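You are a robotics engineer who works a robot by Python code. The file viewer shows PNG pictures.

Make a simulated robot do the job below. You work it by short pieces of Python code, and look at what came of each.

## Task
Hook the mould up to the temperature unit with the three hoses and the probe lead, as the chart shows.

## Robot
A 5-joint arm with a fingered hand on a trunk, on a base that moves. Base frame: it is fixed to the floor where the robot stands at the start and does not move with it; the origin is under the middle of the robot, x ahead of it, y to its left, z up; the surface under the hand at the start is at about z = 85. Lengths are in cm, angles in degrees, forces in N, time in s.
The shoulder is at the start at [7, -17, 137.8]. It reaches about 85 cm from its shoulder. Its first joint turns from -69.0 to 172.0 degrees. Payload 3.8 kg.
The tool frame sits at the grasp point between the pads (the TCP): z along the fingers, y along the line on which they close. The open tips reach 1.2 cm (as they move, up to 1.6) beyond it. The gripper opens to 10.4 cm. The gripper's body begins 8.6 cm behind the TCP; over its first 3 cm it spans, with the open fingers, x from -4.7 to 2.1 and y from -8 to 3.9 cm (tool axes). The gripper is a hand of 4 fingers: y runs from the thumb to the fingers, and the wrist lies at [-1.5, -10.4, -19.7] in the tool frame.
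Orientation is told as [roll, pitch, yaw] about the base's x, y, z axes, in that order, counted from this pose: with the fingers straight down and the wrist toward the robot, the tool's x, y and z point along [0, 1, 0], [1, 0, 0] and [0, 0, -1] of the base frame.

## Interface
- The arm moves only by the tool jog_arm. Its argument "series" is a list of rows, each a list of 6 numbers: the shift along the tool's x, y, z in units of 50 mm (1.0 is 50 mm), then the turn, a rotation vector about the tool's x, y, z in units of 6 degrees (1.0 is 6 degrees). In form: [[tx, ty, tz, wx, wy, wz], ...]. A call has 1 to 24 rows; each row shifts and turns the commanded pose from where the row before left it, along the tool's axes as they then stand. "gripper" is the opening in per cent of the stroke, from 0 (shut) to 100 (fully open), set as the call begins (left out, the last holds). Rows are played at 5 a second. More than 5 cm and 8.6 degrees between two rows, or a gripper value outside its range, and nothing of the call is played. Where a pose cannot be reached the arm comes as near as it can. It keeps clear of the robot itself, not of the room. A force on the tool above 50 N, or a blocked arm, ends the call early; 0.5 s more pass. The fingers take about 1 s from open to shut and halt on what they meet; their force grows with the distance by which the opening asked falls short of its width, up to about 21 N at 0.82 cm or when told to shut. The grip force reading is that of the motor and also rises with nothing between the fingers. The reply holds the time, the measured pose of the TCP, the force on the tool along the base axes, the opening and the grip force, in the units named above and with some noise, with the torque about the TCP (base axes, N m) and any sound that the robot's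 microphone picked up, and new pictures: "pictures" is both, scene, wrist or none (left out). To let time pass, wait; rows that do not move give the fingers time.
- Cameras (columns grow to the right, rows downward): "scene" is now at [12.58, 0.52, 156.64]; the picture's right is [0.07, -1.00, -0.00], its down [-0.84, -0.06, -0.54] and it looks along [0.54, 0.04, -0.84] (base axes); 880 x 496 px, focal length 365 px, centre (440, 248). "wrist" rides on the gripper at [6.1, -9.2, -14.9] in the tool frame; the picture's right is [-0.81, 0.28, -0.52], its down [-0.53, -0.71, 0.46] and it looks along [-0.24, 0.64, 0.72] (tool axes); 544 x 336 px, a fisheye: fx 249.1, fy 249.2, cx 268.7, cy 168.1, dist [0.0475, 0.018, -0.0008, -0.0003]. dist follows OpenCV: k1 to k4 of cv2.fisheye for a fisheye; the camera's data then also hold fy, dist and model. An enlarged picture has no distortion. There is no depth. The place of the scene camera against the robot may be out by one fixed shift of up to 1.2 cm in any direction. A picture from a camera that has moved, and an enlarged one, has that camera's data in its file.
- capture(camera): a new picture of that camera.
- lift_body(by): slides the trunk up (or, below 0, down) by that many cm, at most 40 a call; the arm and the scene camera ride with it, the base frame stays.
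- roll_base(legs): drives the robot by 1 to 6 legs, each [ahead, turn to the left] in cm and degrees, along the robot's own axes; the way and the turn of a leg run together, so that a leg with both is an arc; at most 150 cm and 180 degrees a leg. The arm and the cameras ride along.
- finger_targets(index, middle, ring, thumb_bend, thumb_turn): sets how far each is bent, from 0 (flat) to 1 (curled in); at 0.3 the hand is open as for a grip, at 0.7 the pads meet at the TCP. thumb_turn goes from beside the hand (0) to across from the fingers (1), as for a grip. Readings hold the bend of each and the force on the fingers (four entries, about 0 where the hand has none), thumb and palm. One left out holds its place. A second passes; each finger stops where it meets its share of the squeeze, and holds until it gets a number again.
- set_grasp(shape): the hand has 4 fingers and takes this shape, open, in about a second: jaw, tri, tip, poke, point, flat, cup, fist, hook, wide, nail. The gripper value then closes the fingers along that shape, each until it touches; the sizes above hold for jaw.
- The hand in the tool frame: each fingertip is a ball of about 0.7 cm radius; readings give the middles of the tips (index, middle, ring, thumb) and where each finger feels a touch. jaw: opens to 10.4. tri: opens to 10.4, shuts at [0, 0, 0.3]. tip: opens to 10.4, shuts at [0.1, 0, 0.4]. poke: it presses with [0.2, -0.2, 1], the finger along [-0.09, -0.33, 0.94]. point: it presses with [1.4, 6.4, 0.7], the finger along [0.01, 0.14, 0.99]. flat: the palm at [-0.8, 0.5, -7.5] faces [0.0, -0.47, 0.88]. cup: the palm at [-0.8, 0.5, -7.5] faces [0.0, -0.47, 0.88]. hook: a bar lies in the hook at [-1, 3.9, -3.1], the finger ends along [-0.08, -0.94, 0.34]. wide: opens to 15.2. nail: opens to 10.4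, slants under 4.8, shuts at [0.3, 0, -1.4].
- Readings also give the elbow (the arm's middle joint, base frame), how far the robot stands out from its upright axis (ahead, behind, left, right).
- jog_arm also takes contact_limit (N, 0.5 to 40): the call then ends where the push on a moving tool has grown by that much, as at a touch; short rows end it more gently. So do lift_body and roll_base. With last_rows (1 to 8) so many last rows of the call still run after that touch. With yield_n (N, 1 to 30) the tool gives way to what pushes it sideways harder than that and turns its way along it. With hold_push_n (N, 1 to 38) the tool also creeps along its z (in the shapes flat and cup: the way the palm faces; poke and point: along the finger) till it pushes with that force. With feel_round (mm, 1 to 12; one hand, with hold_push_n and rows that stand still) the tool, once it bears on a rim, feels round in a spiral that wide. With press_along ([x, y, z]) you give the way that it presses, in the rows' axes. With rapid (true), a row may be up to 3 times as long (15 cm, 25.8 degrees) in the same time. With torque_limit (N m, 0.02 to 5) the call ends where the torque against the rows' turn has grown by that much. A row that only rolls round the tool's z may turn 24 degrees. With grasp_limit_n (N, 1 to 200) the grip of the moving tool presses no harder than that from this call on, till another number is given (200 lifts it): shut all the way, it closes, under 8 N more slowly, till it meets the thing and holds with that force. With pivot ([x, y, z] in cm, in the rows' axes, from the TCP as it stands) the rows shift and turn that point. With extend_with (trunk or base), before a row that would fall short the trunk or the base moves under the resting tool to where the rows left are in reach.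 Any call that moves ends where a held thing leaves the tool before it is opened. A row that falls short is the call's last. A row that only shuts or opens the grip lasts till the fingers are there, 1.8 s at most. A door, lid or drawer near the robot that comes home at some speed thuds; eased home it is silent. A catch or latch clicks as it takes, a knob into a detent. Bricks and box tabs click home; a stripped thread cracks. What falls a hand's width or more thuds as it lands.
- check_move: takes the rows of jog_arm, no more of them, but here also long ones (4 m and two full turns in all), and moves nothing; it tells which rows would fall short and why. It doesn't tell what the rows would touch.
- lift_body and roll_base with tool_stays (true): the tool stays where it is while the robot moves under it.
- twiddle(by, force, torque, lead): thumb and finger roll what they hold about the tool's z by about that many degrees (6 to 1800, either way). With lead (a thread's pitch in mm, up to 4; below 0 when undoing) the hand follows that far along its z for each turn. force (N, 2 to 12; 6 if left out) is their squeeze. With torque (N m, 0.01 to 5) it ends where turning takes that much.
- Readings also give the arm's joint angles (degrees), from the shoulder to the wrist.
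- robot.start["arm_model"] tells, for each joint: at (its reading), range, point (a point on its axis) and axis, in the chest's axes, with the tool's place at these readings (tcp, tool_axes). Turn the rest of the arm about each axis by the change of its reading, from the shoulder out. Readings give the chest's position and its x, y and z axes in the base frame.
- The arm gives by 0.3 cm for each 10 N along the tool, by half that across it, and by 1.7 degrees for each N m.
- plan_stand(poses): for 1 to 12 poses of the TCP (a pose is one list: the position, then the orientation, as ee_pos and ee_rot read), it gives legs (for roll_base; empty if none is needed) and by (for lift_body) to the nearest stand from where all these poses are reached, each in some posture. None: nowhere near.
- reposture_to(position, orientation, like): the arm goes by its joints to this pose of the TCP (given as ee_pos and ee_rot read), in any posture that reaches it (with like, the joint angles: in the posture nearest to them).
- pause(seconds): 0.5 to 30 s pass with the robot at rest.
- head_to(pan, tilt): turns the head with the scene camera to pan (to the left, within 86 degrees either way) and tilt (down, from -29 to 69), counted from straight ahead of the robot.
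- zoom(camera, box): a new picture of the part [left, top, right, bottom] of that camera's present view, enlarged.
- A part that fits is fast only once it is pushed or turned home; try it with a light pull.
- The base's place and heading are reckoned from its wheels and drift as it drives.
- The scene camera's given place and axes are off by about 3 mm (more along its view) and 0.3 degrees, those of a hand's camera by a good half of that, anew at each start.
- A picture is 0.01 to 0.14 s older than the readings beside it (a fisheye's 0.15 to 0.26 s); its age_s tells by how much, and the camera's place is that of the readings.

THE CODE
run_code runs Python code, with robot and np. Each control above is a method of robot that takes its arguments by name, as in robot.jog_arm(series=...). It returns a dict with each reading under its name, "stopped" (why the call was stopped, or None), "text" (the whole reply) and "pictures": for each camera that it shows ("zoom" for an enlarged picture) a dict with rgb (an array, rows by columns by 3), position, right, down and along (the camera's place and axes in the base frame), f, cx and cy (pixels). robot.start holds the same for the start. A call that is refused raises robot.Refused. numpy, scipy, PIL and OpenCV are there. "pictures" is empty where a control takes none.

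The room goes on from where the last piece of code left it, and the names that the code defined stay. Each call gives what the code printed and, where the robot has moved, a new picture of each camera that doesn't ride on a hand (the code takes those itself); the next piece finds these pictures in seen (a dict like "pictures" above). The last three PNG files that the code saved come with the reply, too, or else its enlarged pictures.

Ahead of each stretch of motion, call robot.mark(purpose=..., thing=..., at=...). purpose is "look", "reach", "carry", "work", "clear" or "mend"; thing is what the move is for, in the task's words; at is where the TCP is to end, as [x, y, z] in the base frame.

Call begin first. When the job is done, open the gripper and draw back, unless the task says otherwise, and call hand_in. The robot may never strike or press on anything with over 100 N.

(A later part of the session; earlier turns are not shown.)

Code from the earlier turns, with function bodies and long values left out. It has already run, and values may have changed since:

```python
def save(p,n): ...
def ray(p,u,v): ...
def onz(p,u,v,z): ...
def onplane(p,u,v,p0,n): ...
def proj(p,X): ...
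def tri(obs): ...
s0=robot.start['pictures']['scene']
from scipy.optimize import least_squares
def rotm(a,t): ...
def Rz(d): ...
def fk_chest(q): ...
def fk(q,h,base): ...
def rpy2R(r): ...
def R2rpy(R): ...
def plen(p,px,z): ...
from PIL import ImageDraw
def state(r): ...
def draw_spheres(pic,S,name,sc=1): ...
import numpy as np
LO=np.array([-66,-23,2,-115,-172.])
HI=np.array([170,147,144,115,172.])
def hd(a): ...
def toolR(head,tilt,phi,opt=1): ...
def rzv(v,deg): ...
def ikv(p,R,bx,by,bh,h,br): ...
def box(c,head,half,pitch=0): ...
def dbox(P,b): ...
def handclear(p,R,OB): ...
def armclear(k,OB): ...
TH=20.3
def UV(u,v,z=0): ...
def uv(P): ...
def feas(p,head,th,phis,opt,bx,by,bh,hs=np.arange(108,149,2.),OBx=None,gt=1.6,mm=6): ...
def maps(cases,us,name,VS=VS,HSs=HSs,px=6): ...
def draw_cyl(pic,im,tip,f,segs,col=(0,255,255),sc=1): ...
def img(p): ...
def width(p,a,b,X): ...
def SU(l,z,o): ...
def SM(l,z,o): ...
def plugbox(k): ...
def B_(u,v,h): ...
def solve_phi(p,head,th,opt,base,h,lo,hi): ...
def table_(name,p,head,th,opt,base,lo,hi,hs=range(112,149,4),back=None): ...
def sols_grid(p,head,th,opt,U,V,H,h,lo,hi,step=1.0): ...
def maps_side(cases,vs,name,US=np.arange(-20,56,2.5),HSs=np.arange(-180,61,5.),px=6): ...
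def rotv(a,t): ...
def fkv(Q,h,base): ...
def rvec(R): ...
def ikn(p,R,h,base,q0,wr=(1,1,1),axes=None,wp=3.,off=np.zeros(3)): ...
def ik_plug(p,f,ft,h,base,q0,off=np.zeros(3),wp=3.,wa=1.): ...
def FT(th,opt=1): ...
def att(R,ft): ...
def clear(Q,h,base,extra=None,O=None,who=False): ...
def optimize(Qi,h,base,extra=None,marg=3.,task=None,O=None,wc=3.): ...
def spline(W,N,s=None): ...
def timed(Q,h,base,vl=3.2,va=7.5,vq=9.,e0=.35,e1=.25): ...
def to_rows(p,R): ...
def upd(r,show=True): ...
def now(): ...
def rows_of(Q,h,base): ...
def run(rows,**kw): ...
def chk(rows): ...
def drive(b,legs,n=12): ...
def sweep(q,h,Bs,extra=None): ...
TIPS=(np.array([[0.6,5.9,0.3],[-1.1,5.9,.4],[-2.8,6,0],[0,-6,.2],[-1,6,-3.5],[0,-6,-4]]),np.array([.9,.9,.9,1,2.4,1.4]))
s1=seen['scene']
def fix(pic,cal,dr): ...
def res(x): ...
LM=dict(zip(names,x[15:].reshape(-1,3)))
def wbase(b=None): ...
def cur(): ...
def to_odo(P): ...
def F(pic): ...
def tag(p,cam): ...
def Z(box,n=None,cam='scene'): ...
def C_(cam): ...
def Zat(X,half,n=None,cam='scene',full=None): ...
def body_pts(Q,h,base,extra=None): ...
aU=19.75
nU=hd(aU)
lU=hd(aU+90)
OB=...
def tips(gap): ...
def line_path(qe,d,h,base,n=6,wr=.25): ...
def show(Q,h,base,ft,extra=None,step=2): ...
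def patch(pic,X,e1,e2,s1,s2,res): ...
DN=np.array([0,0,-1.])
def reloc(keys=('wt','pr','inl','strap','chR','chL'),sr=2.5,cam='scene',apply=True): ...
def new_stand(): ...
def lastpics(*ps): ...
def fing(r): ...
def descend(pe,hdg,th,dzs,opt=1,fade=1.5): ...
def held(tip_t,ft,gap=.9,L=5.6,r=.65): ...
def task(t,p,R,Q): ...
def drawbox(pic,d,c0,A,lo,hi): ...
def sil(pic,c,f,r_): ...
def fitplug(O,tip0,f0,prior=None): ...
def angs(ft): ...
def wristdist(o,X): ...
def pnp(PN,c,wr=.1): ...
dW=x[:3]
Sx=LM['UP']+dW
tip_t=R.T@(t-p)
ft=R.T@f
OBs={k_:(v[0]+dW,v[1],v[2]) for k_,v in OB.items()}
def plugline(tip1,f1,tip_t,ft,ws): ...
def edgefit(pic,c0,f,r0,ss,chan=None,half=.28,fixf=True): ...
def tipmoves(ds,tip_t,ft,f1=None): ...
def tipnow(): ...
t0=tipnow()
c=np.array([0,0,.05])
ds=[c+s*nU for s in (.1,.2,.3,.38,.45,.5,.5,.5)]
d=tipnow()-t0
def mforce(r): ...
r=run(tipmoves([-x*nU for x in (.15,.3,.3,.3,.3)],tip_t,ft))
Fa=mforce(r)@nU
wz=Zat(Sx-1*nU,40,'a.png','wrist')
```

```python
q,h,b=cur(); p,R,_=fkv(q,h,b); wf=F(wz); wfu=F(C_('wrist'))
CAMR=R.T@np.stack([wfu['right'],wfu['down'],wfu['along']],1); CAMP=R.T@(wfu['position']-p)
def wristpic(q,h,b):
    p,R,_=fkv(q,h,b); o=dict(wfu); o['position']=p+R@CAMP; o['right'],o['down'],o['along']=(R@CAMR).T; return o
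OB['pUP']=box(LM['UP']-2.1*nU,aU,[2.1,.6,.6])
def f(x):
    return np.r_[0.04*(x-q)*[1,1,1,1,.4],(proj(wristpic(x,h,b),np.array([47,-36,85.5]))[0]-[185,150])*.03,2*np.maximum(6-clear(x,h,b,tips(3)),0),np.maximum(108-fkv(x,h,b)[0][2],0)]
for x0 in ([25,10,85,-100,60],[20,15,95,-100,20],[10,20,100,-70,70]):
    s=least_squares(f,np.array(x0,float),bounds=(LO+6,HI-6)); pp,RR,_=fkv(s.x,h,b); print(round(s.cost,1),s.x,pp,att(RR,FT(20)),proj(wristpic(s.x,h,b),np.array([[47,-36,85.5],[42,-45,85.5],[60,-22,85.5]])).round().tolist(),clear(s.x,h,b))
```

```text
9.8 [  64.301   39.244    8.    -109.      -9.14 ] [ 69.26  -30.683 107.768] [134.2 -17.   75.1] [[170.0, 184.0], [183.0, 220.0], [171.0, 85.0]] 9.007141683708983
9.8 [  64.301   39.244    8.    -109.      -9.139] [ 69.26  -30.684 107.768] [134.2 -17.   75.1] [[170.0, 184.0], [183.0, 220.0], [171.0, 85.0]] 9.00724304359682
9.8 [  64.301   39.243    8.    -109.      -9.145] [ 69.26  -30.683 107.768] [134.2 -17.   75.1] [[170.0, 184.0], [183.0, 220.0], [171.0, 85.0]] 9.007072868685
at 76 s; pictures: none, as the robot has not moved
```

```python
NT=(np.array([[.2,2.2,-1.4],[.2,-2.2,-1.5],[0.2,-3.8,-1.8]]),np.array([.75,.75,1]))
for x in ([15,3,105,-100,40],[20,3,100,-100,40],[10,5,110,-95,40],[25,3,95,-100,40]):
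    pp,RR,_=fkv(np.array(x,float),h,b); print(x,pp,np.linalg.norm(pp[:2]-b[:2]).round(),clear(np.array(x,float),h,b,NT,who=True))
qr=np.array([24,3,102,-98,60.])
out=-(R[:,2]-np.dot(R[:,2],nU)*nU); out/=np.linalg.norm(out)
Qs=[q]+[ik_plug(p+R@tip_t+s*out-.25*s*nU,R@ft,ft,h,b,q,off=tip_t) for s in (1.2,2.6)]
Qo=optimize(spline([Qs[-1],ik_plug(UV(52,-14,100),hd(30.),ft,h,b,q),qr],16,[0,.45,1]),h,b,NT,marg=3)
Qc=timed(np.vstack([Qs[:-1],Qo]),h,b,vl=2.6,va=8,e0=.2,e1=.4); show(Qc,h,b,ft,NT,2); print(len(Qc))
```

```text
[15, 3, 105, -100, 40] [49.132 -0.025 99.778] 53.0 {'mould': (2.2, (16,)), 'plateR': (2.7, (21,)), 'gauge': (5.7, (7,))}
[20, 3, 100, -100, 40] [ 50.892   2.099 100.921] 56.0 {'mould': (4.1, (21,)), 'plateR': (2.2, (21,)), 'unit': (4.4, (7,)), 'gauge': (3.2, (7,))}
[10, 5, 110, -95, 40] [49.769 -1.771 99.474] 53.0 {'mould': (1.7, (16,)), 'plateR': (3.7, (20,))}
[25, 3, 95, -100, 40] [ 52.579   4.14  102.3  ] 58.0 {'mould': (4.8, (21,)), 'plateR': (2.9, (21,)), 'unit': (2.1, (7,)), 'gauge': (1.3, (11,))}
0 [ 36.  -7.  44. -55. 153.] [53.  20.6 90.5] [21.9  0.6 62. ] -0.5
2 [ 33.  -7.  52. -60. 152.] [53.2 19.1 91.3] [21.6  0.6 61.6] 0.6
4 [ 30.  -6.  63. -71. 141.] [52.1 17.3 93.4] [31.5  0.8 56.7] 2.6
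6 [ 28.  -6.  72. -82. 126.] [50.5 15.5 95.9] [45.6  0.4 51. ] 4.0
8 [ 27.  -5.  81. -91. 111.] [49.3 13.5 98.5] [59.9 -0.1 45.9] 3.7
10 [ 26.  -4.  88. -98.  96.] [ 48.8  11.3 101. ] [74.  -0.3 40.6] 3.7
12 [  25.   -2.   95. -101.   81.] [ 49.5   9.1 103.4] [87.4 -0.3 33.7] 3.2
14 [  25.    1.  100. -100.   67.] [ 51.5   7.2 105.3] [98.3 -1.2 24.8] 1.7
16 [ 24.   3. 102. -98.  60.] [ 53.4   6.2 106.3] [103.9  -2.6  18.1] 1.1
{'table': (1.8, (0, 12)), 'mould': (4.6, (16, 21)), 'strap': (5.5, (2, 18)), 'plateL': (3.0, (0, 0)), 'plateR': (2.6, (16, 21)), 'unit': (0.9, (0, 5)), 'gauge': (0.9, (0, 5)), 'chart': (2.5, (0, 0)), 'foot': (3.9, (0, 12)), 'pUP': (-0.5, (0, 13))}
17
at 76 s; pictures: none, as the robot has not moved
```

```python
sc=F(C_('scene')); s0f=F(s0); s1f=F(s1)
for n_,o in dict(farcorner=[(s0f,692,138),(sc,667,203)],blue=[(s0f,766,121),(sc,742,199)],green=[(s0f,820,109),(sc,806,198)],green2=[(s0f,820,166),(sc,778,255)],red=[(s0f,872,155),(sc,846,253)]).items():
    X,rs=tri(o); print(n_,uv(X),X[2],rs)
```

```text
farcorner [ 66.616 -87.874] 92.1096019951224 [0.191 0.191]
blue [ 60.327 -98.349] 100.01608584228045 [0.207 0.207]
green [  58.622 -110.369] 101.96274515217303 [0.058 0.058]
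green2 [ 43.86  -95.591] 101.9611762497503 [0.309 0.309]
red [  43.486 -108.559] 102.26655698612369 [0.464 0.464]
at 76 s; pictures: none, as the robot has not moved
```

```python
OB['carton']=box(UV(47,-108,90),TH,[22,22,13])
Bs=drive(b,[[0,-58]]); qbl=np.array([30,0,55,-105,-135.]); W_=np.array([1,1,1,1,.3])
def f(x): return np.r_[0.05*(x-q)*W_,0.05*(x-qbl)*W_,3*np.maximum(5-sweep(x,h,Bs,TIPS),0)]
s=least_squares(f,np.array([40,3,90,-100,20.]),bounds=(LO+6,HI-6)); qr=s.x; print(qr,fkv(qr,h,b)[0],fkv(qr,h,Bs[-1])[0],sweep(qr,h,Bs,TIPS).min())
Qo=optimize(spline([Qs[-1],ik_plug(UV(52,-9,102),hd(35.),ft,h,b,q),qr],16,[0,.45,1]),h,b,NT,marg=3)
Qc=timed(np.vstack([Qs[:-1],Qo]),h,b,vl=2.6,va=8,e0=.2,e1=.4); show(Qc,h,b,ft,NT,2); print(len(Qc))
```

```text
[ 53.204  -3.289  62.383 -76.234  12.452] [ 58.897  22.129 114.338] [ 78.656 -47.803 114.338] 4.9976099472771605
0 [ 36.  -7.  44. -55. 153.] [53.  20.6 90.5] [21.9  0.6 62. ] -0.5
2 [ 32.  -7.  53. -59. 152.] [53.2 19.1 91.3] [21.6  0.7 61.7] 0.6
4 [ 32.  -6.  63. -75. 143.] [52.3 17.6 94.9] [30.2 -1.2 55.9] 2.9
6 [ 33.  -6.  72. -90. 130.] [51.2 16.4 99.6] [42.8 -3.3 50.4] 3.2
8 [  35.   -6.   79. -102.  116.] [ 50.3  15.3 104.3] [56.6 -4.1 46.4] 2.9
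10 [  38.   -6.   83. -108.  101.] [ 49.8  14.7 108.1] [71.1 -3.4 42.7] 3.0
12 [  41.   -5.   83. -109.   86.] [ 49.9  15.  110.6] [85.4 -2.  38.2] 2.9
14 [  43.   -5.   82. -106.   71.] [ 50.8  15.8 112.1] [99.  -1.1 31.9] 3.3
16 [  45.   -4.   78. -101.   56.] [ 52.3  17.1 113.1] [112.1  -2.1  24.2] 4.0
18 [ 48.  -4.  74. -94.  42.] [ 54.3  18.6 113.6] [124.2  -5.4  15.6] 5.3
20 [ 51.  -4.  69. -85.  27.] [ 56.5  20.3 114. ] [135.  -11.2   7. ] 6.4
22 [ 53.  -3.  64. -78.  16.] [ 58.3  21.7 114.3] [142.4 -17.4   0.5] 6.9
23 [ 53.  -3.  62. -76.  12.] [ 58.9  22.1 114.3] [144.6 -19.6  -1.5] 7.0
{'table': (1.8, (0, 12)), 'mould': (5.2, (0, 17)), 'strap': (5.4, (2, 18)), 'plateL': (3.0, (0, 0)), 'unit': (0.9, (0, 5)), 'gauge': (0.9, (0, 5)), 'chart': (2.5, (0, 0)), 'foot': (3.9, (0, 12)), 'pUP': (-0.5, (0, 13))}
24
at 76 s; pictures: none, as the robot has not moved
```

```python
robot.mark(purpose='clear',thing='probe lead',at=to_odo(fkv(qr,h,b)[0]))
r=run([[0]*6]*2+rows_of(Qc,h,b),gripper=28); fing(r)
zz=Z([270,190,600,400],'a.png')
```

```text
t 80.0 stop None pos [49.91, 15.42, 109.39] rot [17.2, 41.0, -25.9] F [0.4, 0.6, 0.3] gap 2.93 gf 0.1 q [  39.3   -5.5   83.5 -109.6   93.5] base [  6.59  -30.33   53.765] h 141.7
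    ["joints allow a turn about the tool's z of: [10.0, -10.0]"]
t 82.8 stop None pos [59.14, 23.04, 114.13] rot [9.9, -1.0, 46.5] F [-0.5, 0.8, 0.4] gap 2.93 gf 0.1 q [ 53.2  -3.3  62.  -76.2  12.6] base [  6.58  -30.34   53.765] h 141.7
    ["joints allow a turn about the tool's z of: [0.0, 0.0]"]
   tips [[0.19, 2.21, -1.26], [-0.96, -0.46, -4.7], [-2.53, -0.7, -5.59], [0.23, -2.19, -1.45]] ff [0.1, 0.1, 0.0, 0.0, 0.0, 0.0] bend [0.7, 0.93, 0.95, 0.5, 1.0]
at 83 s; pictures: scene, a.png
```

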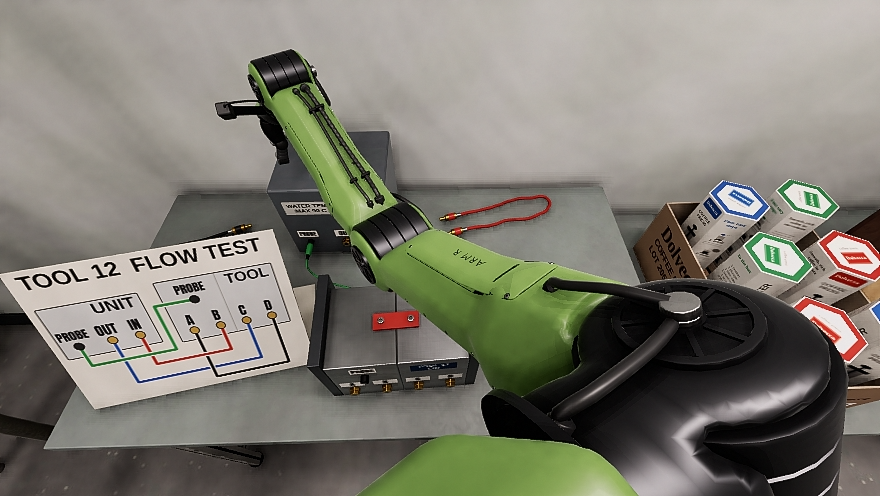

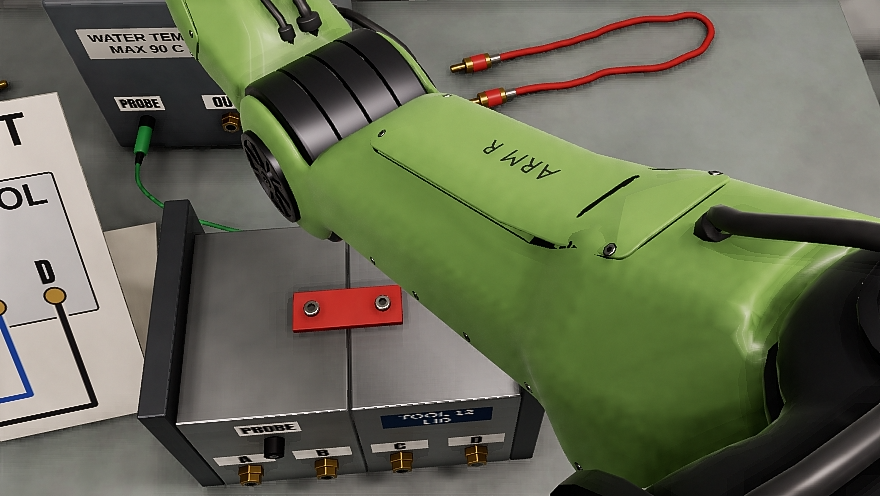

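```python
robot.mark(purpose='reach',thing='blue hose',at=to_odo([42,-44,86.2]))
upd(robot.head_to(pan=10,tilt=58))
upd(robot.roll_base(legs=[[0,-56]]))
new_stand(); reloc(); print(cur()[2],uv(cur()[2]))
zz=Z([400,200,700,400],'a.png')
```

```text
t 84.3 stop None pos [59.16, 23.05, 114.11] rot [9.9, -1.0, 46.5] F [0.5, 0.4, 0.3] gap 2.93 gf 0.1 q [ 53.3  -3.3  61.9 -76.2  12.5] base [  6.58  -30.33   53.765] h 141.7
t 87.3 stop None pos [79.82, -46.42, 114.12] rot [9.8, -0.9, -11.4] F [-0.5, 0.2, 0.3] gap 2.93 gf 0.1 q [ 53.4  -3.3  61.8 -76.2  12.6] base [  6.6   -30.32   -4.054] h 141.7
   wt 0.85 1.3 -0.18;   pr 0.93 1.3 -0.26;   inl 0.98 1.14 0.1;   strap 0.77 0.7 0.22;   chR 0.95 0.98 -0.1;
 drift [-0.727 -0.063  0.262] res 0.03 5
[  5.873 -30.383  -3.792] [ -5.033 -30.534]
at 87 s; pictures: scene, a.png
```

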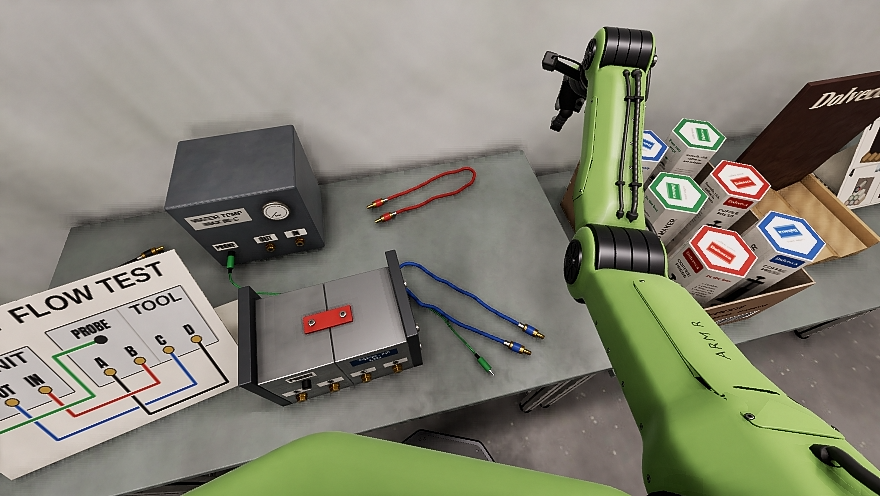

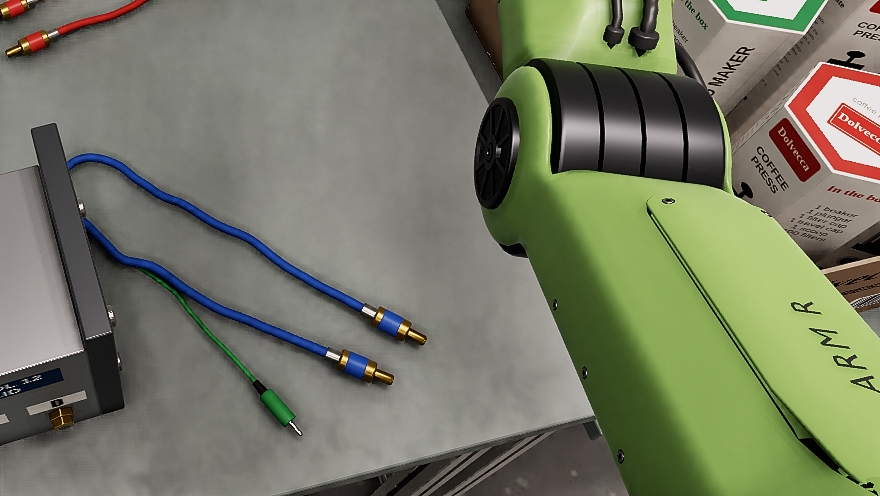

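```python
zb3=Z([465,305,565,385],'a.png')
zb4=Z([380,240,480,345],'b.png')
zr3=Z([355,160,485,235],'c.png')
```

```text
at 87 s; pictures: a.png, b.png, c.png
```

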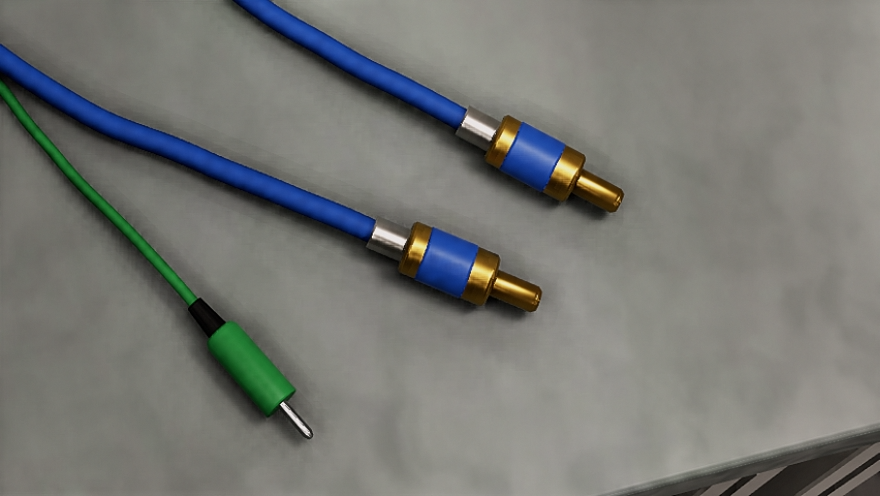

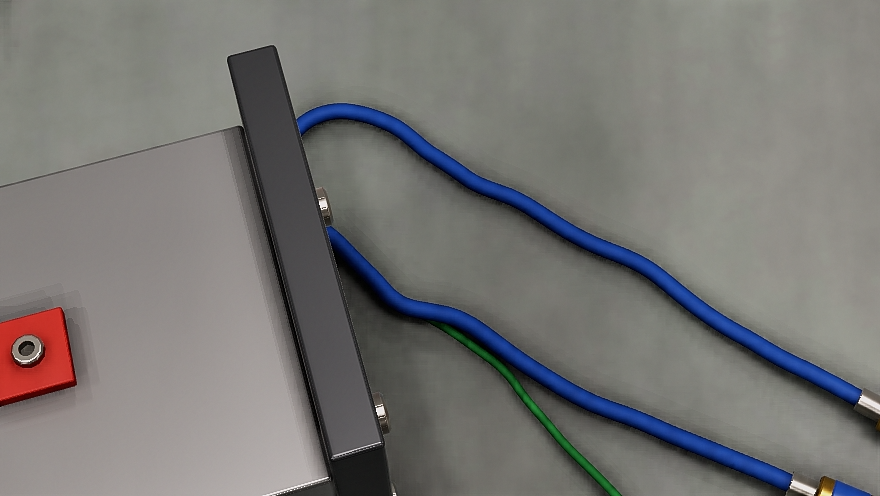

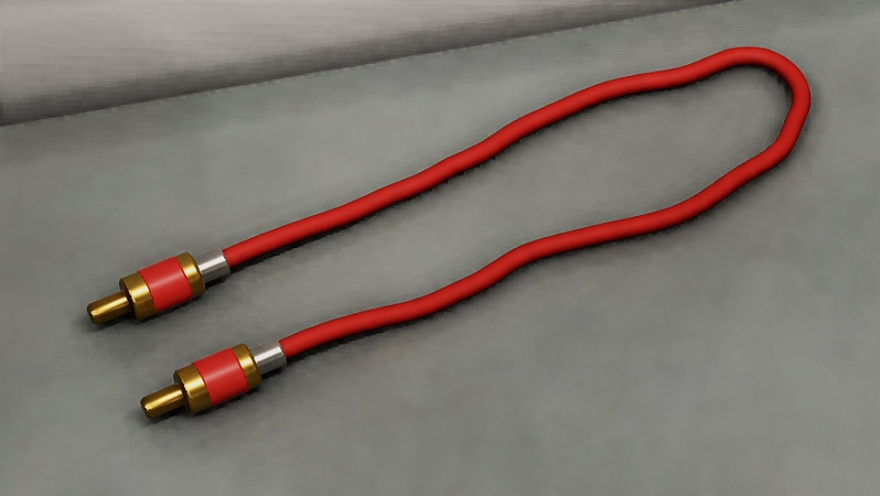

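```python
np.set_printoptions(precision=2)
def plug2(pic,tipuv,rearuv,zc,s=3.1):
    a=onz(F(pic),*tipuv,zc); c=onz(F(pic),*rearuv,zc); f=(a-c)/np.linalg.norm(a-c); L=np.linalg.norm(a-c)
    mid=(a+c)/2; tip=mid+f*(2.88 if zc>85.8 else 2.83); return tip,np.degrees(np.arctan2(f[1],f[0])),L
BL2=plug2(zb3,(620,201),(463,120),85.9); BL1=plug2(zb3,(539,300),(372,234),85.9); GR2=plug2(zb3,(311,437),(193,301),85.7); print(BL2,BL1,GR2,[uv(x[0]) for x in (BL2,BL1,GR2)])
RD1=plug2(zr3,(92,314),(226,259),85.9); RD2=plug2(zr3,(146,407),(282,352),85.9); print(RD1,RD2)
L,Pred=plen(F(zr3),[(226,259),(270,241),(330,218),(380,196),(420,182),(455,162),(490,145),(520,126),(570,103),(620,86),(660,78),(700,68),(725,58),(750,55),(780,63),(797,82),(802,105),(793,132),(778,153),(740,176),(705,200),(675,216),(620,230),(570,240),(530,250),(500,266),(460,291),(420,308),(370,317),(320,331),(282,352)],85.4); print('red length',L)
q,h,b=cur()
def gpos(PL,s=3.3,z=86.3): return np.r_[(PL[0]-s*hd(PL[1]))[:2],z]
for hh in (134,137,141.7,145):
  for db in (-8,0,8,16):
    for s_ in solve_phi(gpos(BL2),BL2[1],15,1,b+[0,0,db],hh,-15,25): print(hh,db,round(s_['phi'],1),s_['q'].round(),round(s_['marg']),round(s_['arm'],1))
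def GP(th,back=0.25): return np.array([0,0,.45])+(3.1+back)*FT(th)
phis=np.arange(25,80,5.)
for k_ in ('OUT','IN'):
    print(k_,phis)
    for th in (5,10,13,15,18,20):
        R_=toolR(aU,th,phis,1); o=[]
        for d in (1.6,-.6): o.append(handclear(LM[k_]+dW+d*nU-R_@GP(th),R_,OBs))
        print('  ',th,np.minimum(*o).round(1))
```

```text
(array([ 45.43, -49.27,  85.9 ]), np.float64(-113.32253052518784), np.float64(5.734247916351135)) (array([ 41.75, -46.48,  85.9 ]), np.float64(-106.11225986553657), np.float64(5.743695990980377)) (array([ 36.56, -39.19,  85.7 ]), np.float64(-134.24359528720078), np.float64(5.619490733375663)) [array([ 25.51, -61.97]), array([ 23.03, -58.08]), array([ 20.69, -49.44])]
(array([75.06, -5.03, 85.9 ]), np.float64(125.36802015707744), np.float64(5.755397213395995)) (array([70.85, -8.03, 85.9 ]), np.float64(124.19511862161345), np.float64(5.67807616545775))
red length 53.976752292183065
141.7 0 -3.4 [  35.   -6.   36. -115. -150.] 0 16.9
145 8 12.1 [  18.   -1.   63. -110. -145.] 5 16.1
OUT [25. 30. 35. 40. 45. 50. 55. 60. 65. 70. 75.]
   5 [ 0.3  0.4  0.3  0.1 -0.2 -0.7 -1.3 -2.1 -1.8 -0.4  0.8]
   10 [ 0.6  0.7  0.6  0.4  0.  -0.5 -1.1 -1.9 -1.4 -0.1  1.1]
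   13 [ 0.8  0.8  0.8  0.5  0.2 -0.3 -0.9 -1.2 -1.1  0.1  1.3]
   15 [ 0.8  1.1  1.   0.8  0.4  0.  -0.4 -0.6 -0.5  0.4  1.5]
   18 [0.5 1.6 1.5 1.3 1.  0.7 0.4 0.3 0.3 1.  1.5]
   20 [0.4 2.  1.9 1.7 1.5 1.2 1.  0.9 0.9 1.5 1.5]
IN [25. 30. 35. 40. 45. 50. 55. 60. 65. 70. 75.]
   5 [ 0.2  0.2  0.2  0.1 -0.2  0.5  1.3  1.3  1.4  1.4  1.4]
   10 [0.6 0.7 0.6 0.4 0.1 0.8 1.6 1.6 1.6 1.6 1.6]
   13 [0.8 0.8 0.8 0.5 0.3 1.  1.8 1.8 1.8 1.8 1.1]
   15 [1.  1.1 1.  0.8 0.6 1.2 1.9 1.9 1.9 1.8 0.7]
   18 [1.5 1.6 1.5 1.3 1.1 1.7 2.  2.  2.  1.8 0.2]
   20 [1.9 2.  1.9 1.8 1.6 2.1 2.1 2.1 2.1 1.7 0.1]
at 87 s; pictures: none, as the robot has not moved
```

```python
for nm,PL in (('bl2',BL2),('bl1',BL1)):
  for hh in (141.7,143,144.5,146):
    for db in (0,2,4,6,8,10):
      for dy in (0,):
        for s_ in solve_phi(gpos(PL),PL[1]+dy,15,1,b+[0,0,db],hh,-8,8):
            if s_['marg']>2: print(nm,hh,db,dy,round(s_['phi'],1),s_['q'].round(),round(s_['marg']))
for hh in (141.7,143):
  for dy in (-8,-5,-3,3,5):
    for th in (13,15,17):
      for s_ in solve_phi(gpos(BL2),BL2[1]+dy,th,1,b,hh,-8,8):
            if s_['marg']>2: print('yaw',hh,th,dy,round(s_['phi'],1),s_['q'].round(),round(s_['marg']))
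```

```text
bl2 143 0 0 -2.9 [  37.   -6.   31. -110. -150.] 5
bl2 144.5 2 0 0.6 [  33.   -5.   37. -109. -149.] 6
bl2 144.5 4 0 4.2 [  27.   -3.   48. -111. -148.] 4
bl2 146 2 0 1.2 [  35.   -5.   30. -103. -149.] 8
bl2 146 4 0 4.5 [  28.   -3.   43. -107. -148.] 8
bl1 146 6 0 -7.2 [  28.   -5.   38. -112. -153.] 3
yaw 143 15 -8 6.4 [  27.   -6.   52. -112. -142.] 3
yaw 143 17 -8 4.3 [  30.   -6.   46. -112. -141.] 3
yaw 143 13 -5 5.7 [  26.   -6.   53. -113. -146.] 2
yaw 143 15 -5 3.3 [  30.   -6.   46. -112. -145.] 3
yaw 143 17 -5 1.0 [  33.   -6.   38. -111. -144.] 4
yaw 143 13 -3 3.5 [  28.   -6.   49. -113. -148.] 2
yaw 143 15 -3 0.9 [  32.   -6.   41. -112. -147.] 3
yaw 143 17 -3 -1.4 [  37.   -6.   32. -110. -146.] 5
yaw 143 13 3 -4.4 [  38.   -6.   29. -110. -154.] 5
at 87 s; pictures: none, as the robot has not moved
```

```python
def approach(PL,th,dy=0,dz=3.5,gap=3.8,q0=None,via=None,opt=1,marg=4.5,go=True,s=3.35):
    q,h,b=cur(); pg=gpos(PL,s,86.35)
    qg=ik_plug(pg,hd(PL[1]+dy),FT(th,opt),h,b,np.array(q0,float)); La=line_path(qg,[0,0,dz],h,b); print('grasp',qg,att(fkv(qg,h,b)[1],FT(th,opt)),clear(qg,h,b,who=True))
    W=[q]+(via or [])+[La[0]]
    Qp=timed(optimize(spline(W,18),h,b,tips(gap+1),marg=marg),h,b,va=8.2,vq=10); show(Qp,h,b,FT(th,opt),tips(gap),4); print(len(Qp))
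    return Qp,qg
robot.mark(purpose='reach',thing='blue hose',at=to_odo(gpos(BL2)))
upd(robot.lift_body(by=1.6)); upd(robot.set_grasp(shape='tri'))
Qp,qg=approach(BL2,14,-1.5,q0=[36,-6,33,-110,-149]); q,h,b=cur(); chk(rows_of(Qp,h,b))
```

```text
t 88.2 stop None pos [79.86, -46.12, 115.86] rot [9.9, -1.0, -11.4] F [0.2, 0.0, -0.6] gap 2.93 gf 0.0 q [ 53.6  -3.4  62.  -76.6  12.6] base [  6.68 -30.51  -4.  ] h 142.88
t 89.1 stop None pos [79.85, -46.12, 115.86] rot [9.8, -0.9, -11.4] F [0.2, 0.1, 0.1] gap 9.76 gf 0.1 q [ 53.7  -3.3  61.8 -76.5  12.6] base [  6.63 -30.47  -4.  ] h 142.89
grasp [  31.84   -6.1    42.06 -112.68 -149.14] [-114.8    0.     0.3] {'table': (2.1, (13,))}
0 [ 54.  -3.  62. -76.  13.] [ 79.3 -46.  115.8] [78.8 -4.2 -1. ] 17.4
4 [ 54.  -4.  56. -83. -10.] [ 75.2 -46.1 110.9] [101.4 -16.1  10.4] 16.2
8 [ 53.  -5.  49. -90. -38.] [ 69.9 -46.2 105.4] [134.1 -17.4  26.8] 16.1
12 [ 51.  -6.  41. -96. -65.] [ 64.4 -46.3 100.4] [165.   -6.6  35. ] 12.8
16 [  49.   -7.   33. -102.  -93.] [ 58.7 -46.4  96. ] [-166.5    7.    29.5] 8.4
20 [  47.   -7.   26. -108. -121.] [ 52.6 -46.3  92.3] [-137.1   13.    11.7] 5.2
24 [  45.   -7.   20. -113. -144.] [ 47.5 -46.2  89.9] [-115.9    7.4   -6.1] 3.6
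25 [  45.   -7.   20. -113. -147.] [ 46.9 -46.2  89.7] [-113.9    6.2   -8. ] 3.3
{'table': (3.3, (25, 16))}
26
every row is in reach
fingertips at the last pose, as now bent (base frame): [[42.6, -44.4, 90.6], [43.1, -43.1, 90.0], [51.1, -42.9, 94.2], [53.3, -49.0, 89.3]]
at 91 s; pictures: scene
```

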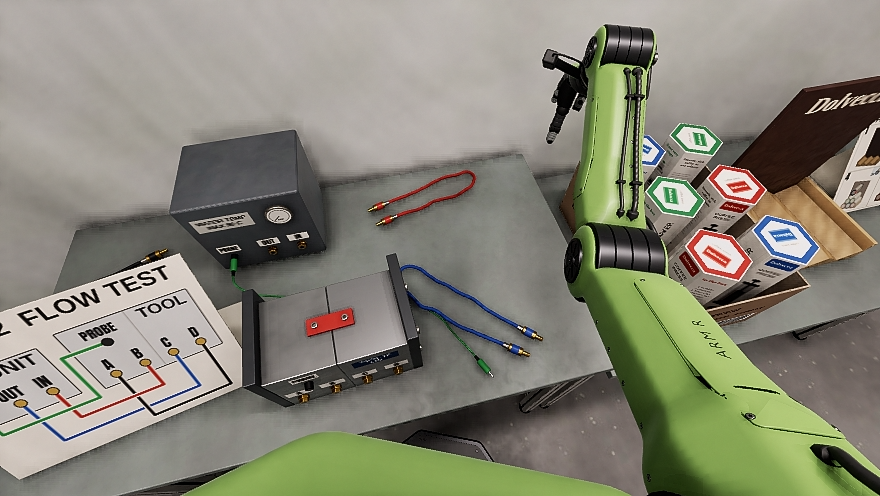

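```python
def ikn(p,R,h,base,q0,wr=(1,1,1),axes=None,wp=3.,off=np.zeros(3)):
    A=np.eye(3) if axes is None else axes
    def f(q):
        pp,RR,_=fkv(q,h,base); return np.r_[wp*(pp+RR@off-p),np.array(wr)*np.degrees(A.T@rvec(RR@R.T)),1e-3*(q-q0),.5*max(36-q[2],0)]
    return least_squares(f,np.clip(q0,LO+2.1,HI-2.1),bounds=(LO+2,HI-2)).x
q,h,b=cur(); La=line_path(qg,[0,0,3.5],h,b); show(La,h,b,FT(14),tips(3.8),2)
Qp=timed(optimize(spline([q,La[0]],18),h,b,tips(4.8),marg=4.5),h,b,va=8.3,vq=10,e0=.5); print(len(Qp),clear(Qp,h,b,tips(3.8),who=True))
r=run(rows_of(Qp,h,b)+[[0]*6]*2,gripper=37); fing(r)
q,h,b=cur(); p,R,_=fkv(q,h,b); print(p,att(R,FT(14)),r['chest axes'])
def overlay(pic,n,items):
    im=img(pic)
    for tip,f,segs,col in items: draw_cyl(F(pic),im,tip,f,segs,col=col)
    im.save(n)
HP=[(0,.3),(1.6,.87),(4.6,.87),(5.8,.5)]; PP=[(0,.1),(1.4,.65),(4.55,.65)]
wg=Zat(BL2[0]-2*hd(BL2[1]),55,None,'wrist'); overlay(wg,'a.png',[(BL2[0],hd(BL2[1]),HP,'cyan')])
zg=Zat(BL2[0]-2*hd(BL2[1])+[0,0,2],28); im=img(zg); d=ImageDraw.Draw(im)
for t_ in r['fingertips']:
    c=p+R@np.array(t_); u,v=proj(F(zg),c)[0]; rr=zg['f']*.7/np.dot(c-F(zg)['position'],zg['along']); d.ellipse([u-rr,v-rr,u+rr,v+rr],outline=(255,0,255))
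im.save('b.png')
```

```text
0 [  39.   -7.   31. -113. -137.] [ 47.5 -46.1  88.8] [-122.5    9.1   -0.1] 2.3
2 [  37.   -7.   34. -113. -142.] [ 47.2 -46.1  88. ] [-119.3    6.    -1. ] 1.6
4 [  36.   -6.   35. -113. -147.] [ 46.9 -46.2  87.3] [-116.     2.9   -1.9] 0.9
6 [  32.   -6.   42. -113. -149.] [ 46.8 -46.2  86.3] [-114.8    0.     0.3] -0.1
{'table': (-0.1, (6, 15))}
24 {'table': (2.3, (23, 15))}
t 95.7 stop None pos [61.77, -46.57, 97.46] rot [11.7, 34.0, 83.9] F [-0.3, 0.1, -0.2] gap 3.78 gf 0.1 q [ 46.   -6.7  44.5 -99.6 -76. ] base [  6.63 -30.48  -4.  ] h 142.89
    ["joints allow a turn about the tool's z of: [0.0, 0.0]"]
t 98.3 stop None pos [48.01, -46.12, 88.81] rot [23.0, -0.4, 147.4] F [-0.1, 0.3, 0.0] gap 3.78 gf 0.0 q [  39.2   -6.8   30.3 -112.4 -137.4] base [  6.8  -30.43  -4.  ] h 143.3
    ['mean force: [-0.19, -0.02, -0.5]', "joints allow a turn about the tool's z of: [0.0, 0.0]"]
   tips [[0.87, 2.69, 0.37], [-0.89, 2.66, 0.44], [-2.53, -0.7, -5.59], [0.05, -2.75, 0.26]] ff [0.0, 0.0, 0.1, 0.0, 0.1, 0.0] bend [0.55, 0.55, 0.95, 0.56, 1.0]
[ 47.56 -46.    88.97] [-122.2    9.    -0.3] [[0.9976, -0.0698, -0.0002], [0.0698, 0.9976, 0.0001], [0.0002, -0.0001, 1.0]]
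at 98 s; pictures: scene, a.png, b.png
```

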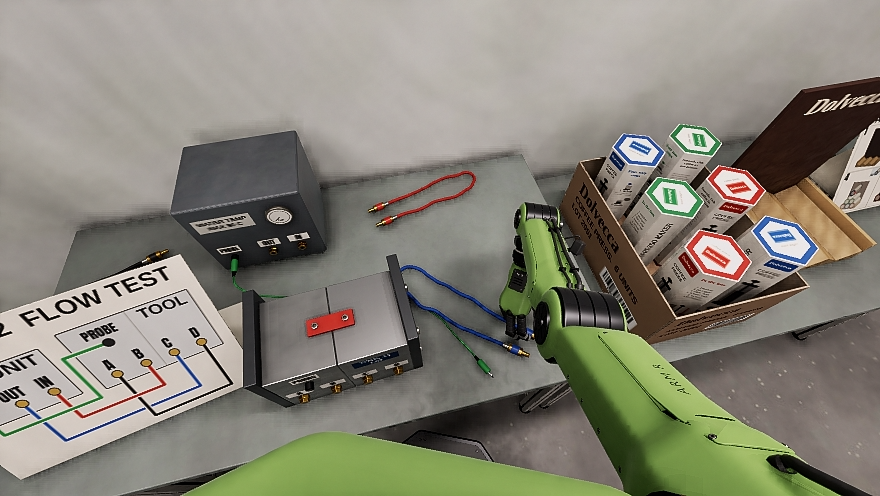

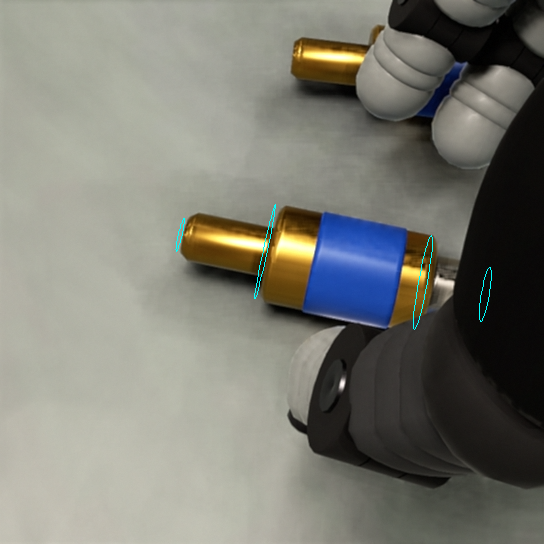

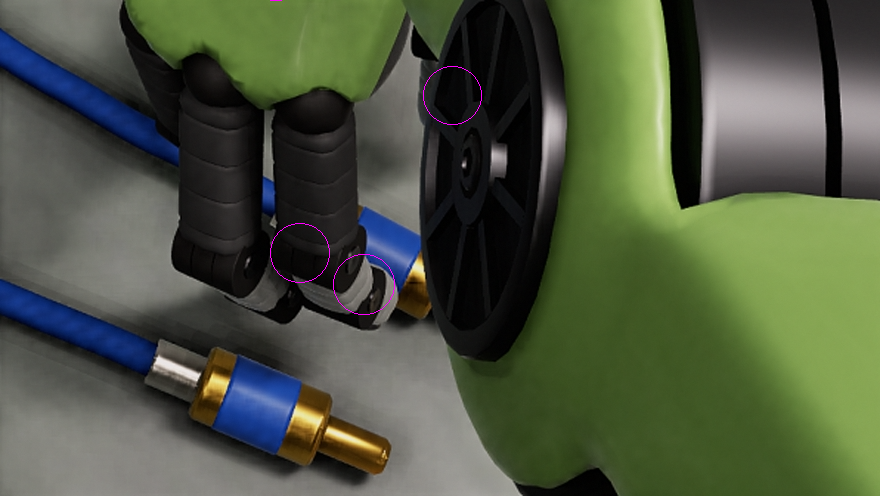

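```python
def grip(th,force=200,push=2.5):
    q,h,b=cur(); p,R,_=fkv(q,h,b); dn=R.T@DN
    r=upd(robot.jog_arm(series=[[0]*6]*5,gripper=0,grasp_limit_n=force,hold_push_n=push,press_along=[float(x) for x in dn])); fing(r)
    q,h,b=cur(); p,R,_=fkv(q,h,b); print(p,[(p+R@np.array(t_)).round(2) for t_ in r['fingertips']]); return r
PG=gpos(BL2,3.5,85.95)+0.08*hd(BL2[1]+90)
r=run(descend(PG,BL2[1]-1.5,14,[2.7,2.3,1.85,1.45,1.1,.85,.68,.56,.46,.37,.28,.19,.1,0],fade=1.0),gripper=29,contact_limit=2.0); fing(r)
q,h,b=cur(); p,R,_=fkv(q,h,b); print(p,att(R,FT(14)),[(p+R@np.array(t_)).round(2) for t_ in r['fingertips']])
r=grip(14,12)
q,h,b=cur(); p,R,_=fkv(q,h,b); wg=Zat(p+R@[.8,0,.3],45,'a.png','wrist')
```

```text
t 100.8 stop stopped in row 10: the force on the tool changed by as much as was asked; the commanded pose now lies on the row's line, as far along as the tool got pos [47.41, -46.15, 86.54] rot [14.1, 0.7, 154.5] F [0.2, 1.0, 2.4] gap 2.97 gf 0.0 q [  31.6   -6.2   42.1 -112.1 -148.7] base [  6.75 -30.42  -4.  ] h 143.3
    ['touch: [-, [-1.27, 1.95, 1.23], -, -]', "joints allow a turn about the tool's z of: [0.0, 0.0]", "stopped in row 10: the force on the tool changed by as much as was asked; the commanded pose now lies on the row's line, as far along as the tool got"]
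   tips [[0.77, 2.18, 0.41], [-0.85, 2.1, 0.41], [-2.6, -0.74, -5.58], [-0.02, -2.33, 0.29]] ff [0.0, 2.3, 0.0, 0.0, 0.1, 0.0] bend [0.59, 0.59, 0.95, 0.59, 1.0]
[ 46.83 -46.02  86.52] [-115.2    0.     0.7] [array([ 44.5 , -45.86,  86.29]), array([ 45.24, -44.48,  85.89]), array([ 49.1 , -42.81,  91.32]), array([ 48.92, -47.06,  86.27])]
t 102.9 stop None pos [47.26, -46.28, 86.47] rot [14.1, 0.7, 154.6] F [-0.8, 0.1, 2.9] gap 1.33 gf 12.0 q [  31.7   -6.1   41.9 -112.  -148.7] base [  6.67 -30.47  -4.  ] h 143.21
    ['mean force: [-0.55, 0.51, 2.1]', 'touch: [[0.91, 0.71, 0.47], [-1.0, 0.91, 0.55], -, [-0.02, -0.96, 0.25]]', "joints allow a turn about the tool's z of: [0.0, 0.0]"]
   tips [[0.92, 1.18, 0.4], [-0.97, 1.26, 0.44], [-2.52, -0.5, -6.41], [-0.02, -1.45, 0.34]] ff [5.4, 8.3, 0.0, 0.0, 11.1, 0.0] bend [0.67, 0.66, 1.0, 0.64, 1.0]
[ 46.78 -46.19  86.42] [array([ 45.29, -46.58,  86.24]), array([ 46.  , -44.9 ,  85.74]), array([ 48.87, -42.75,  92.03]), array([ 48.06, -46.87,  86.1 ])]
at 103 s; pictures: scene, a.png
```

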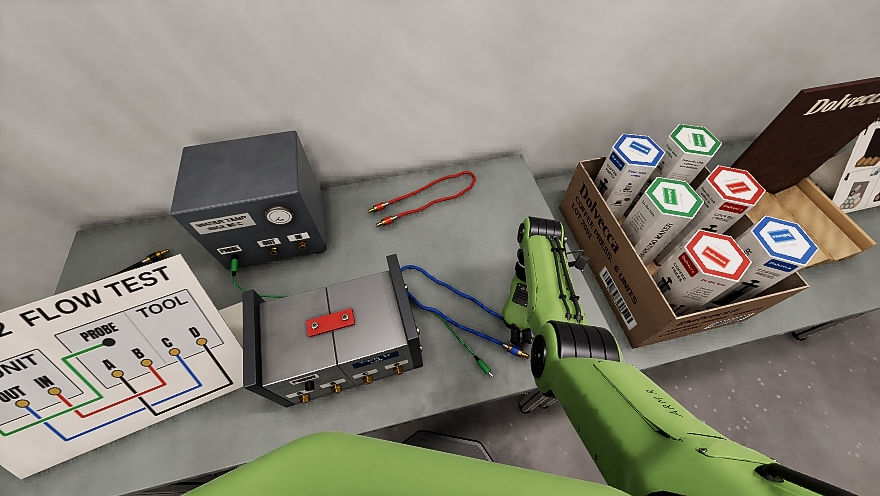

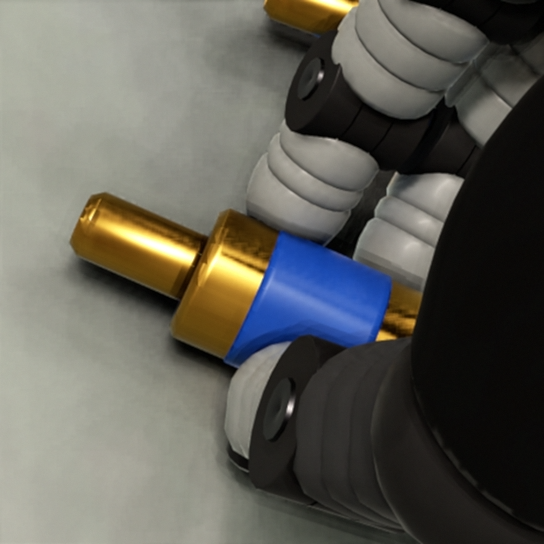

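```python
q,h,b=cur(); p,R,_=fkv(q,h,b)
Ow=[(wg,0,0,83,222),(wg,1.6,.8,222,209),(wg,1.6,.8,171,334),(wg,2.4,.875,279,232),(wg,2.4,.875,223,360)]
t,f,rs=fitplug(Ow,BL2[0],hd(BL2[1]),prior=lambda t,f: [t[2]-85.87,3*f[2]]); tip_t=R.T@(t-p); ft=R.T@f; print(tip_t,angs(ft),rs)
def heldH(tip_t,ft): return (np.array([[.85,1.25,.4],[-.9,1.25,.4],[0,-1.4,.3],tip_t-.4*ft,tip_t-2.4*ft,tip_t-3.9*ft,tip_t-5.4*ft]),np.array([.7,.7,.7,.4,.88,.88,.5]))
EX=heldH(tip_t,ft)
for hb in (37,42,47,52):
    bb=np.r_[b[:2],TH+hb]
    for k_ in ('OUT','IN'):
        o=[]
        for d in (-.6,1.6):
            x=ik_plug(LM[k_]+d*nU,nU,ft,h,bb,np.array([25,10,70,-80,120.]),off=tip_t); o.append((att(fkv(x,h,bb)[1],ft)[2],{k:v for k,v in clear(x,h,bb,who=True).items() if v[0]<2.5}))
        print(hb,k_,x.round(),o)
    for nm,PL in (('red1',RD1),('red2',RD2)):
        print('   ',nm,[(hh,round(s_['phi']),round(s_['marg']),round(s_['arm'])) for hh in np.arange(112,146,1.) for s_ in solve_phi(gpos(PL),PL[1],14,1,bb,hh,-4,4) if s_['marg']>5])
```

```text
[ 3.14 -0.34  1.35] [14.1 -0.3] [-0.02 -0.   -0.01  0.06 -0.01 -0.06  0.01  0.01  0.03 -0.01  0.   -0.  ]
37 OUT [ 28.   3.  63. -79. 136.] [(np.float64(44.0), {'unit': (1.7, (5,))}), (np.float64(42.8), {'unit': (0.3, (5,)), 'gauge': (1.5, (9,))})]
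37 IN [ 23.   8.  71. -86. 134.] [(np.float64(38.1), {'unit': (1.9, (5,))}), (np.float64(37.1), {'unit': (0.7, (5,)), 'gauge': (1.4, (9,))})]
    red1 [(np.float64(114.0), -1, 14, 11)]
    red2 [(np.float64(118.0), -4, 16, 10), (np.float64(119.0), 0, 13, 11)]
42 OUT [ 26.   7.  65. -83. 139.] [(np.float64(39.8), {'unit': (1.9, (5,))}), (np.float64(38.6), {'unit': (0.6, (5,)), 'gauge': (1.5, (9,))})]
42 IN [ 21.  12.  73. -89. 137.] [(np.float64(33.6), {'unit': (2.0, (5,))}), (np.float64(32.6), {'unit': (0.8, (5,)), 'gauge': (1.4, (9,))})]
    red1 [(np.float64(118.0), -1, 12, 13)]
    red2 [(np.float64(122.0), -2, 14, 11), (np.float64(123.0), 3, 10, 12)]
47 OUT [ 25.  11.  67. -87. 142.] [(np.float64(35.1), {'unit': (2.0, (5,))}), (np.float64(34.0), {'unit': (0.8, (5,)), 'gauge': (1.6, (9,))})]
47 IN [ 19.  16.  74. -93. 140.] [(np.float64(28.5), {'unit': (2.1, (5,))}), (np.float64(27.6), {'unit': (0.9, (5,)), 'gauge': (1.3, (9,))})]
    red1 []
    red2 [(np.float64(126.0), 3, 9, 12)]
52 OUT [ 24.  16.  68. -91. 144.] [(np.float64(29.8), {'unit': (2.1, (5,))}), (np.float64(28.8), {'unit': (0.9, (5,)), 'gauge': (2.0, (9,))})]
52 IN [ 18.  20.  74. -97. 143.] [(np.float64(22.9), {'unit': (2.0, (5,))}), (np.float64(22.2), {'unit': (0.7, (5,)), 'gauge': (1.3, (9,))})]
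    red1 []
    red2 [(np.float64(129.0), -4, 18, 10)]
at 103 s; pictures: none, as the robot has not moved
```

```python
bb=np.r_[b[:2],TH+44]; Bs=drive(b,[[0,bb[2]-b[2]]])
qpre=ik_plug(LM['OUT']-.8*nU,nU,ft,h,bb,np.array([25,10,70,-80,135.]),off=tip_t)
def f(x):
    p1,R1,_=fkv(x,h,bb); p0=fkv(x,h,b)[0]
    return np.r_[0.04*(x-qpre)*[1,1,1,1,.5],.3*(p1-[54,0,107]),.1*(p0-[55,-52,107]),3*np.maximum(4.5-sweep(x,h,Bs,EX),0),3*(R1@ft)[2]]
s=least_squares(f,np.array([20,20,100,-100,100.]),bounds=(LO+6,HI-6)); qr=s.x; print(qr,fkv(qr,h,b)[0],fkv(qr,h,bb)[0],att(fkv(qr,h,bb)[1],ft),sweep(qr,h,Bs,EX).min())
La=line_path(q,[0.3,0,2.6],h,b,n=3)[::-1]
def task(t,p,R,Q): return np.r_[0.5*np.maximum(88.5+20*np.minimum(t*1.5,1)-2-p[:,2],0)]
Qo=optimize(spline([La[-1],qr],22),h,b,EX,marg=5,task=task)
Q1=np.vstack([La[:-1],Qo]); Qc=timed(Q1,h,b,va=8.3,vq=10,e0=.2,e1=.4); show(Qc,h,b,ft,EX,3); print(len(Qc))
```

```text
[   8.9    21.12  117.37 -108.72  104.31] [ 52.22 -63.92 106.11] [ 54.22  -0.1  106.11] [58.4  8.5 18.6] 4.4411313239340835
0 [  32.   -6.   42. -112. -149.] [ 46.8 -46.2  86.4] [-114.9   -0.     0.7] -0.1
3 [  38.   -6.   35. -112. -136.] [ 48.4 -46.5  88.9] [-124.     7.8    3. ] 2.3
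6 [  38.   -6.   42. -109. -114.] [ 51.4 -48.   90.9] [-145.9   11.7   17.9] 4.0
9 [  38.   -4.   49. -108.  -93.] [ 53.8 -49.5  93.3] [-169.3    9.    30.6] 6.2
12 [  37.   -2.   57. -107.  -71.] [ 55.5 -51.1  95.8] [167.7   2.1  38.5] 8.8
15 [  36.    0.   66. -107.  -49.] [ 56.7 -52.7  98.5] [144.8  -6.4  40.9] 11.5
18 [  34.    3.   75. -108.  -27.] [ 57.4 -54.4 101.2] [121.  -13.8  38.3] 10.9
21 [  32.    6.   84. -109.   -5.] [ 57.6 -56.1 103.6] [ 95.7 -17.9  31.8] 8.7
24 [  29.   10.   93. -110.   18.] [ 57.3 -57.8 105.5] [ 69.9 -17.3  24. ] 7.6
27 [  24.   13.  102. -111.   42.] [ 56.4 -59.5 106.5] [ 45.  -12.2  17.8] 6.5
30 [  18.   17.  109. -111.   68.] [ 55.  -61.4 106.7] [21.5 -4.1 15.2] 5.8
33 [  12.   20.  115. -109.   93.] [ 53.1 -63.2 106.3] [-0.5  4.8 16.7] 5.1
35 [   9.   21.  117. -109.  104.] [ 52.2 -63.9 106.1] [-9.6  8.5 18.6] 4.7
{'table': (-0.1, (0, 18)), 'carton': (4.7, (35, 11))}
36
at 103 s; pictures: none, as the robot has not moved
```

```python
robot.mark(purpose='carry',thing='blue hose',at=to_odo(LM['OUT']-4*nU))
rows=rows_of(Qc,h,b)
r=run(rows[:12],grasp_limit_n=16); fing(r)
q,h,b=cur(); p,R,_=fkv(q,h,b); wg2=Zat(p+R@[.8,0,.3],45,'a.png','wrist')
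```

```text
t 105.8 stop None pos [56.21, -51.16, 95.68] rot [16.6, 38.3, 78.7] F [0.1, -0.1, -1.0] gap 1.29 gf 16.0 q [  37.    -2.3   56.5 -106.5  -71. ] base [  6.71 -30.5   -4.  ] h 143.2
    ['touch: [[0.79, 0.75, 0.51], [-0.83, 0.78, 0.23], -, [0.02, -1.05, 0.24]]', "joints allow a turn about the tool's z of: [0.0, 0.0]"]
   tips [[0.86, 1.1, 0.32], [-0.79, 1.28, 0.33], [-2.49, -0.34, -6.59], [-0.02, -1.45, 0.34]] ff [6.3, 8.1, 0.1, 0.0, 14.2, 0.1] bend [0.67, 0.66, 1.0, 0.64, 1.0]
at 106 s; pictures: scene, a.png
```

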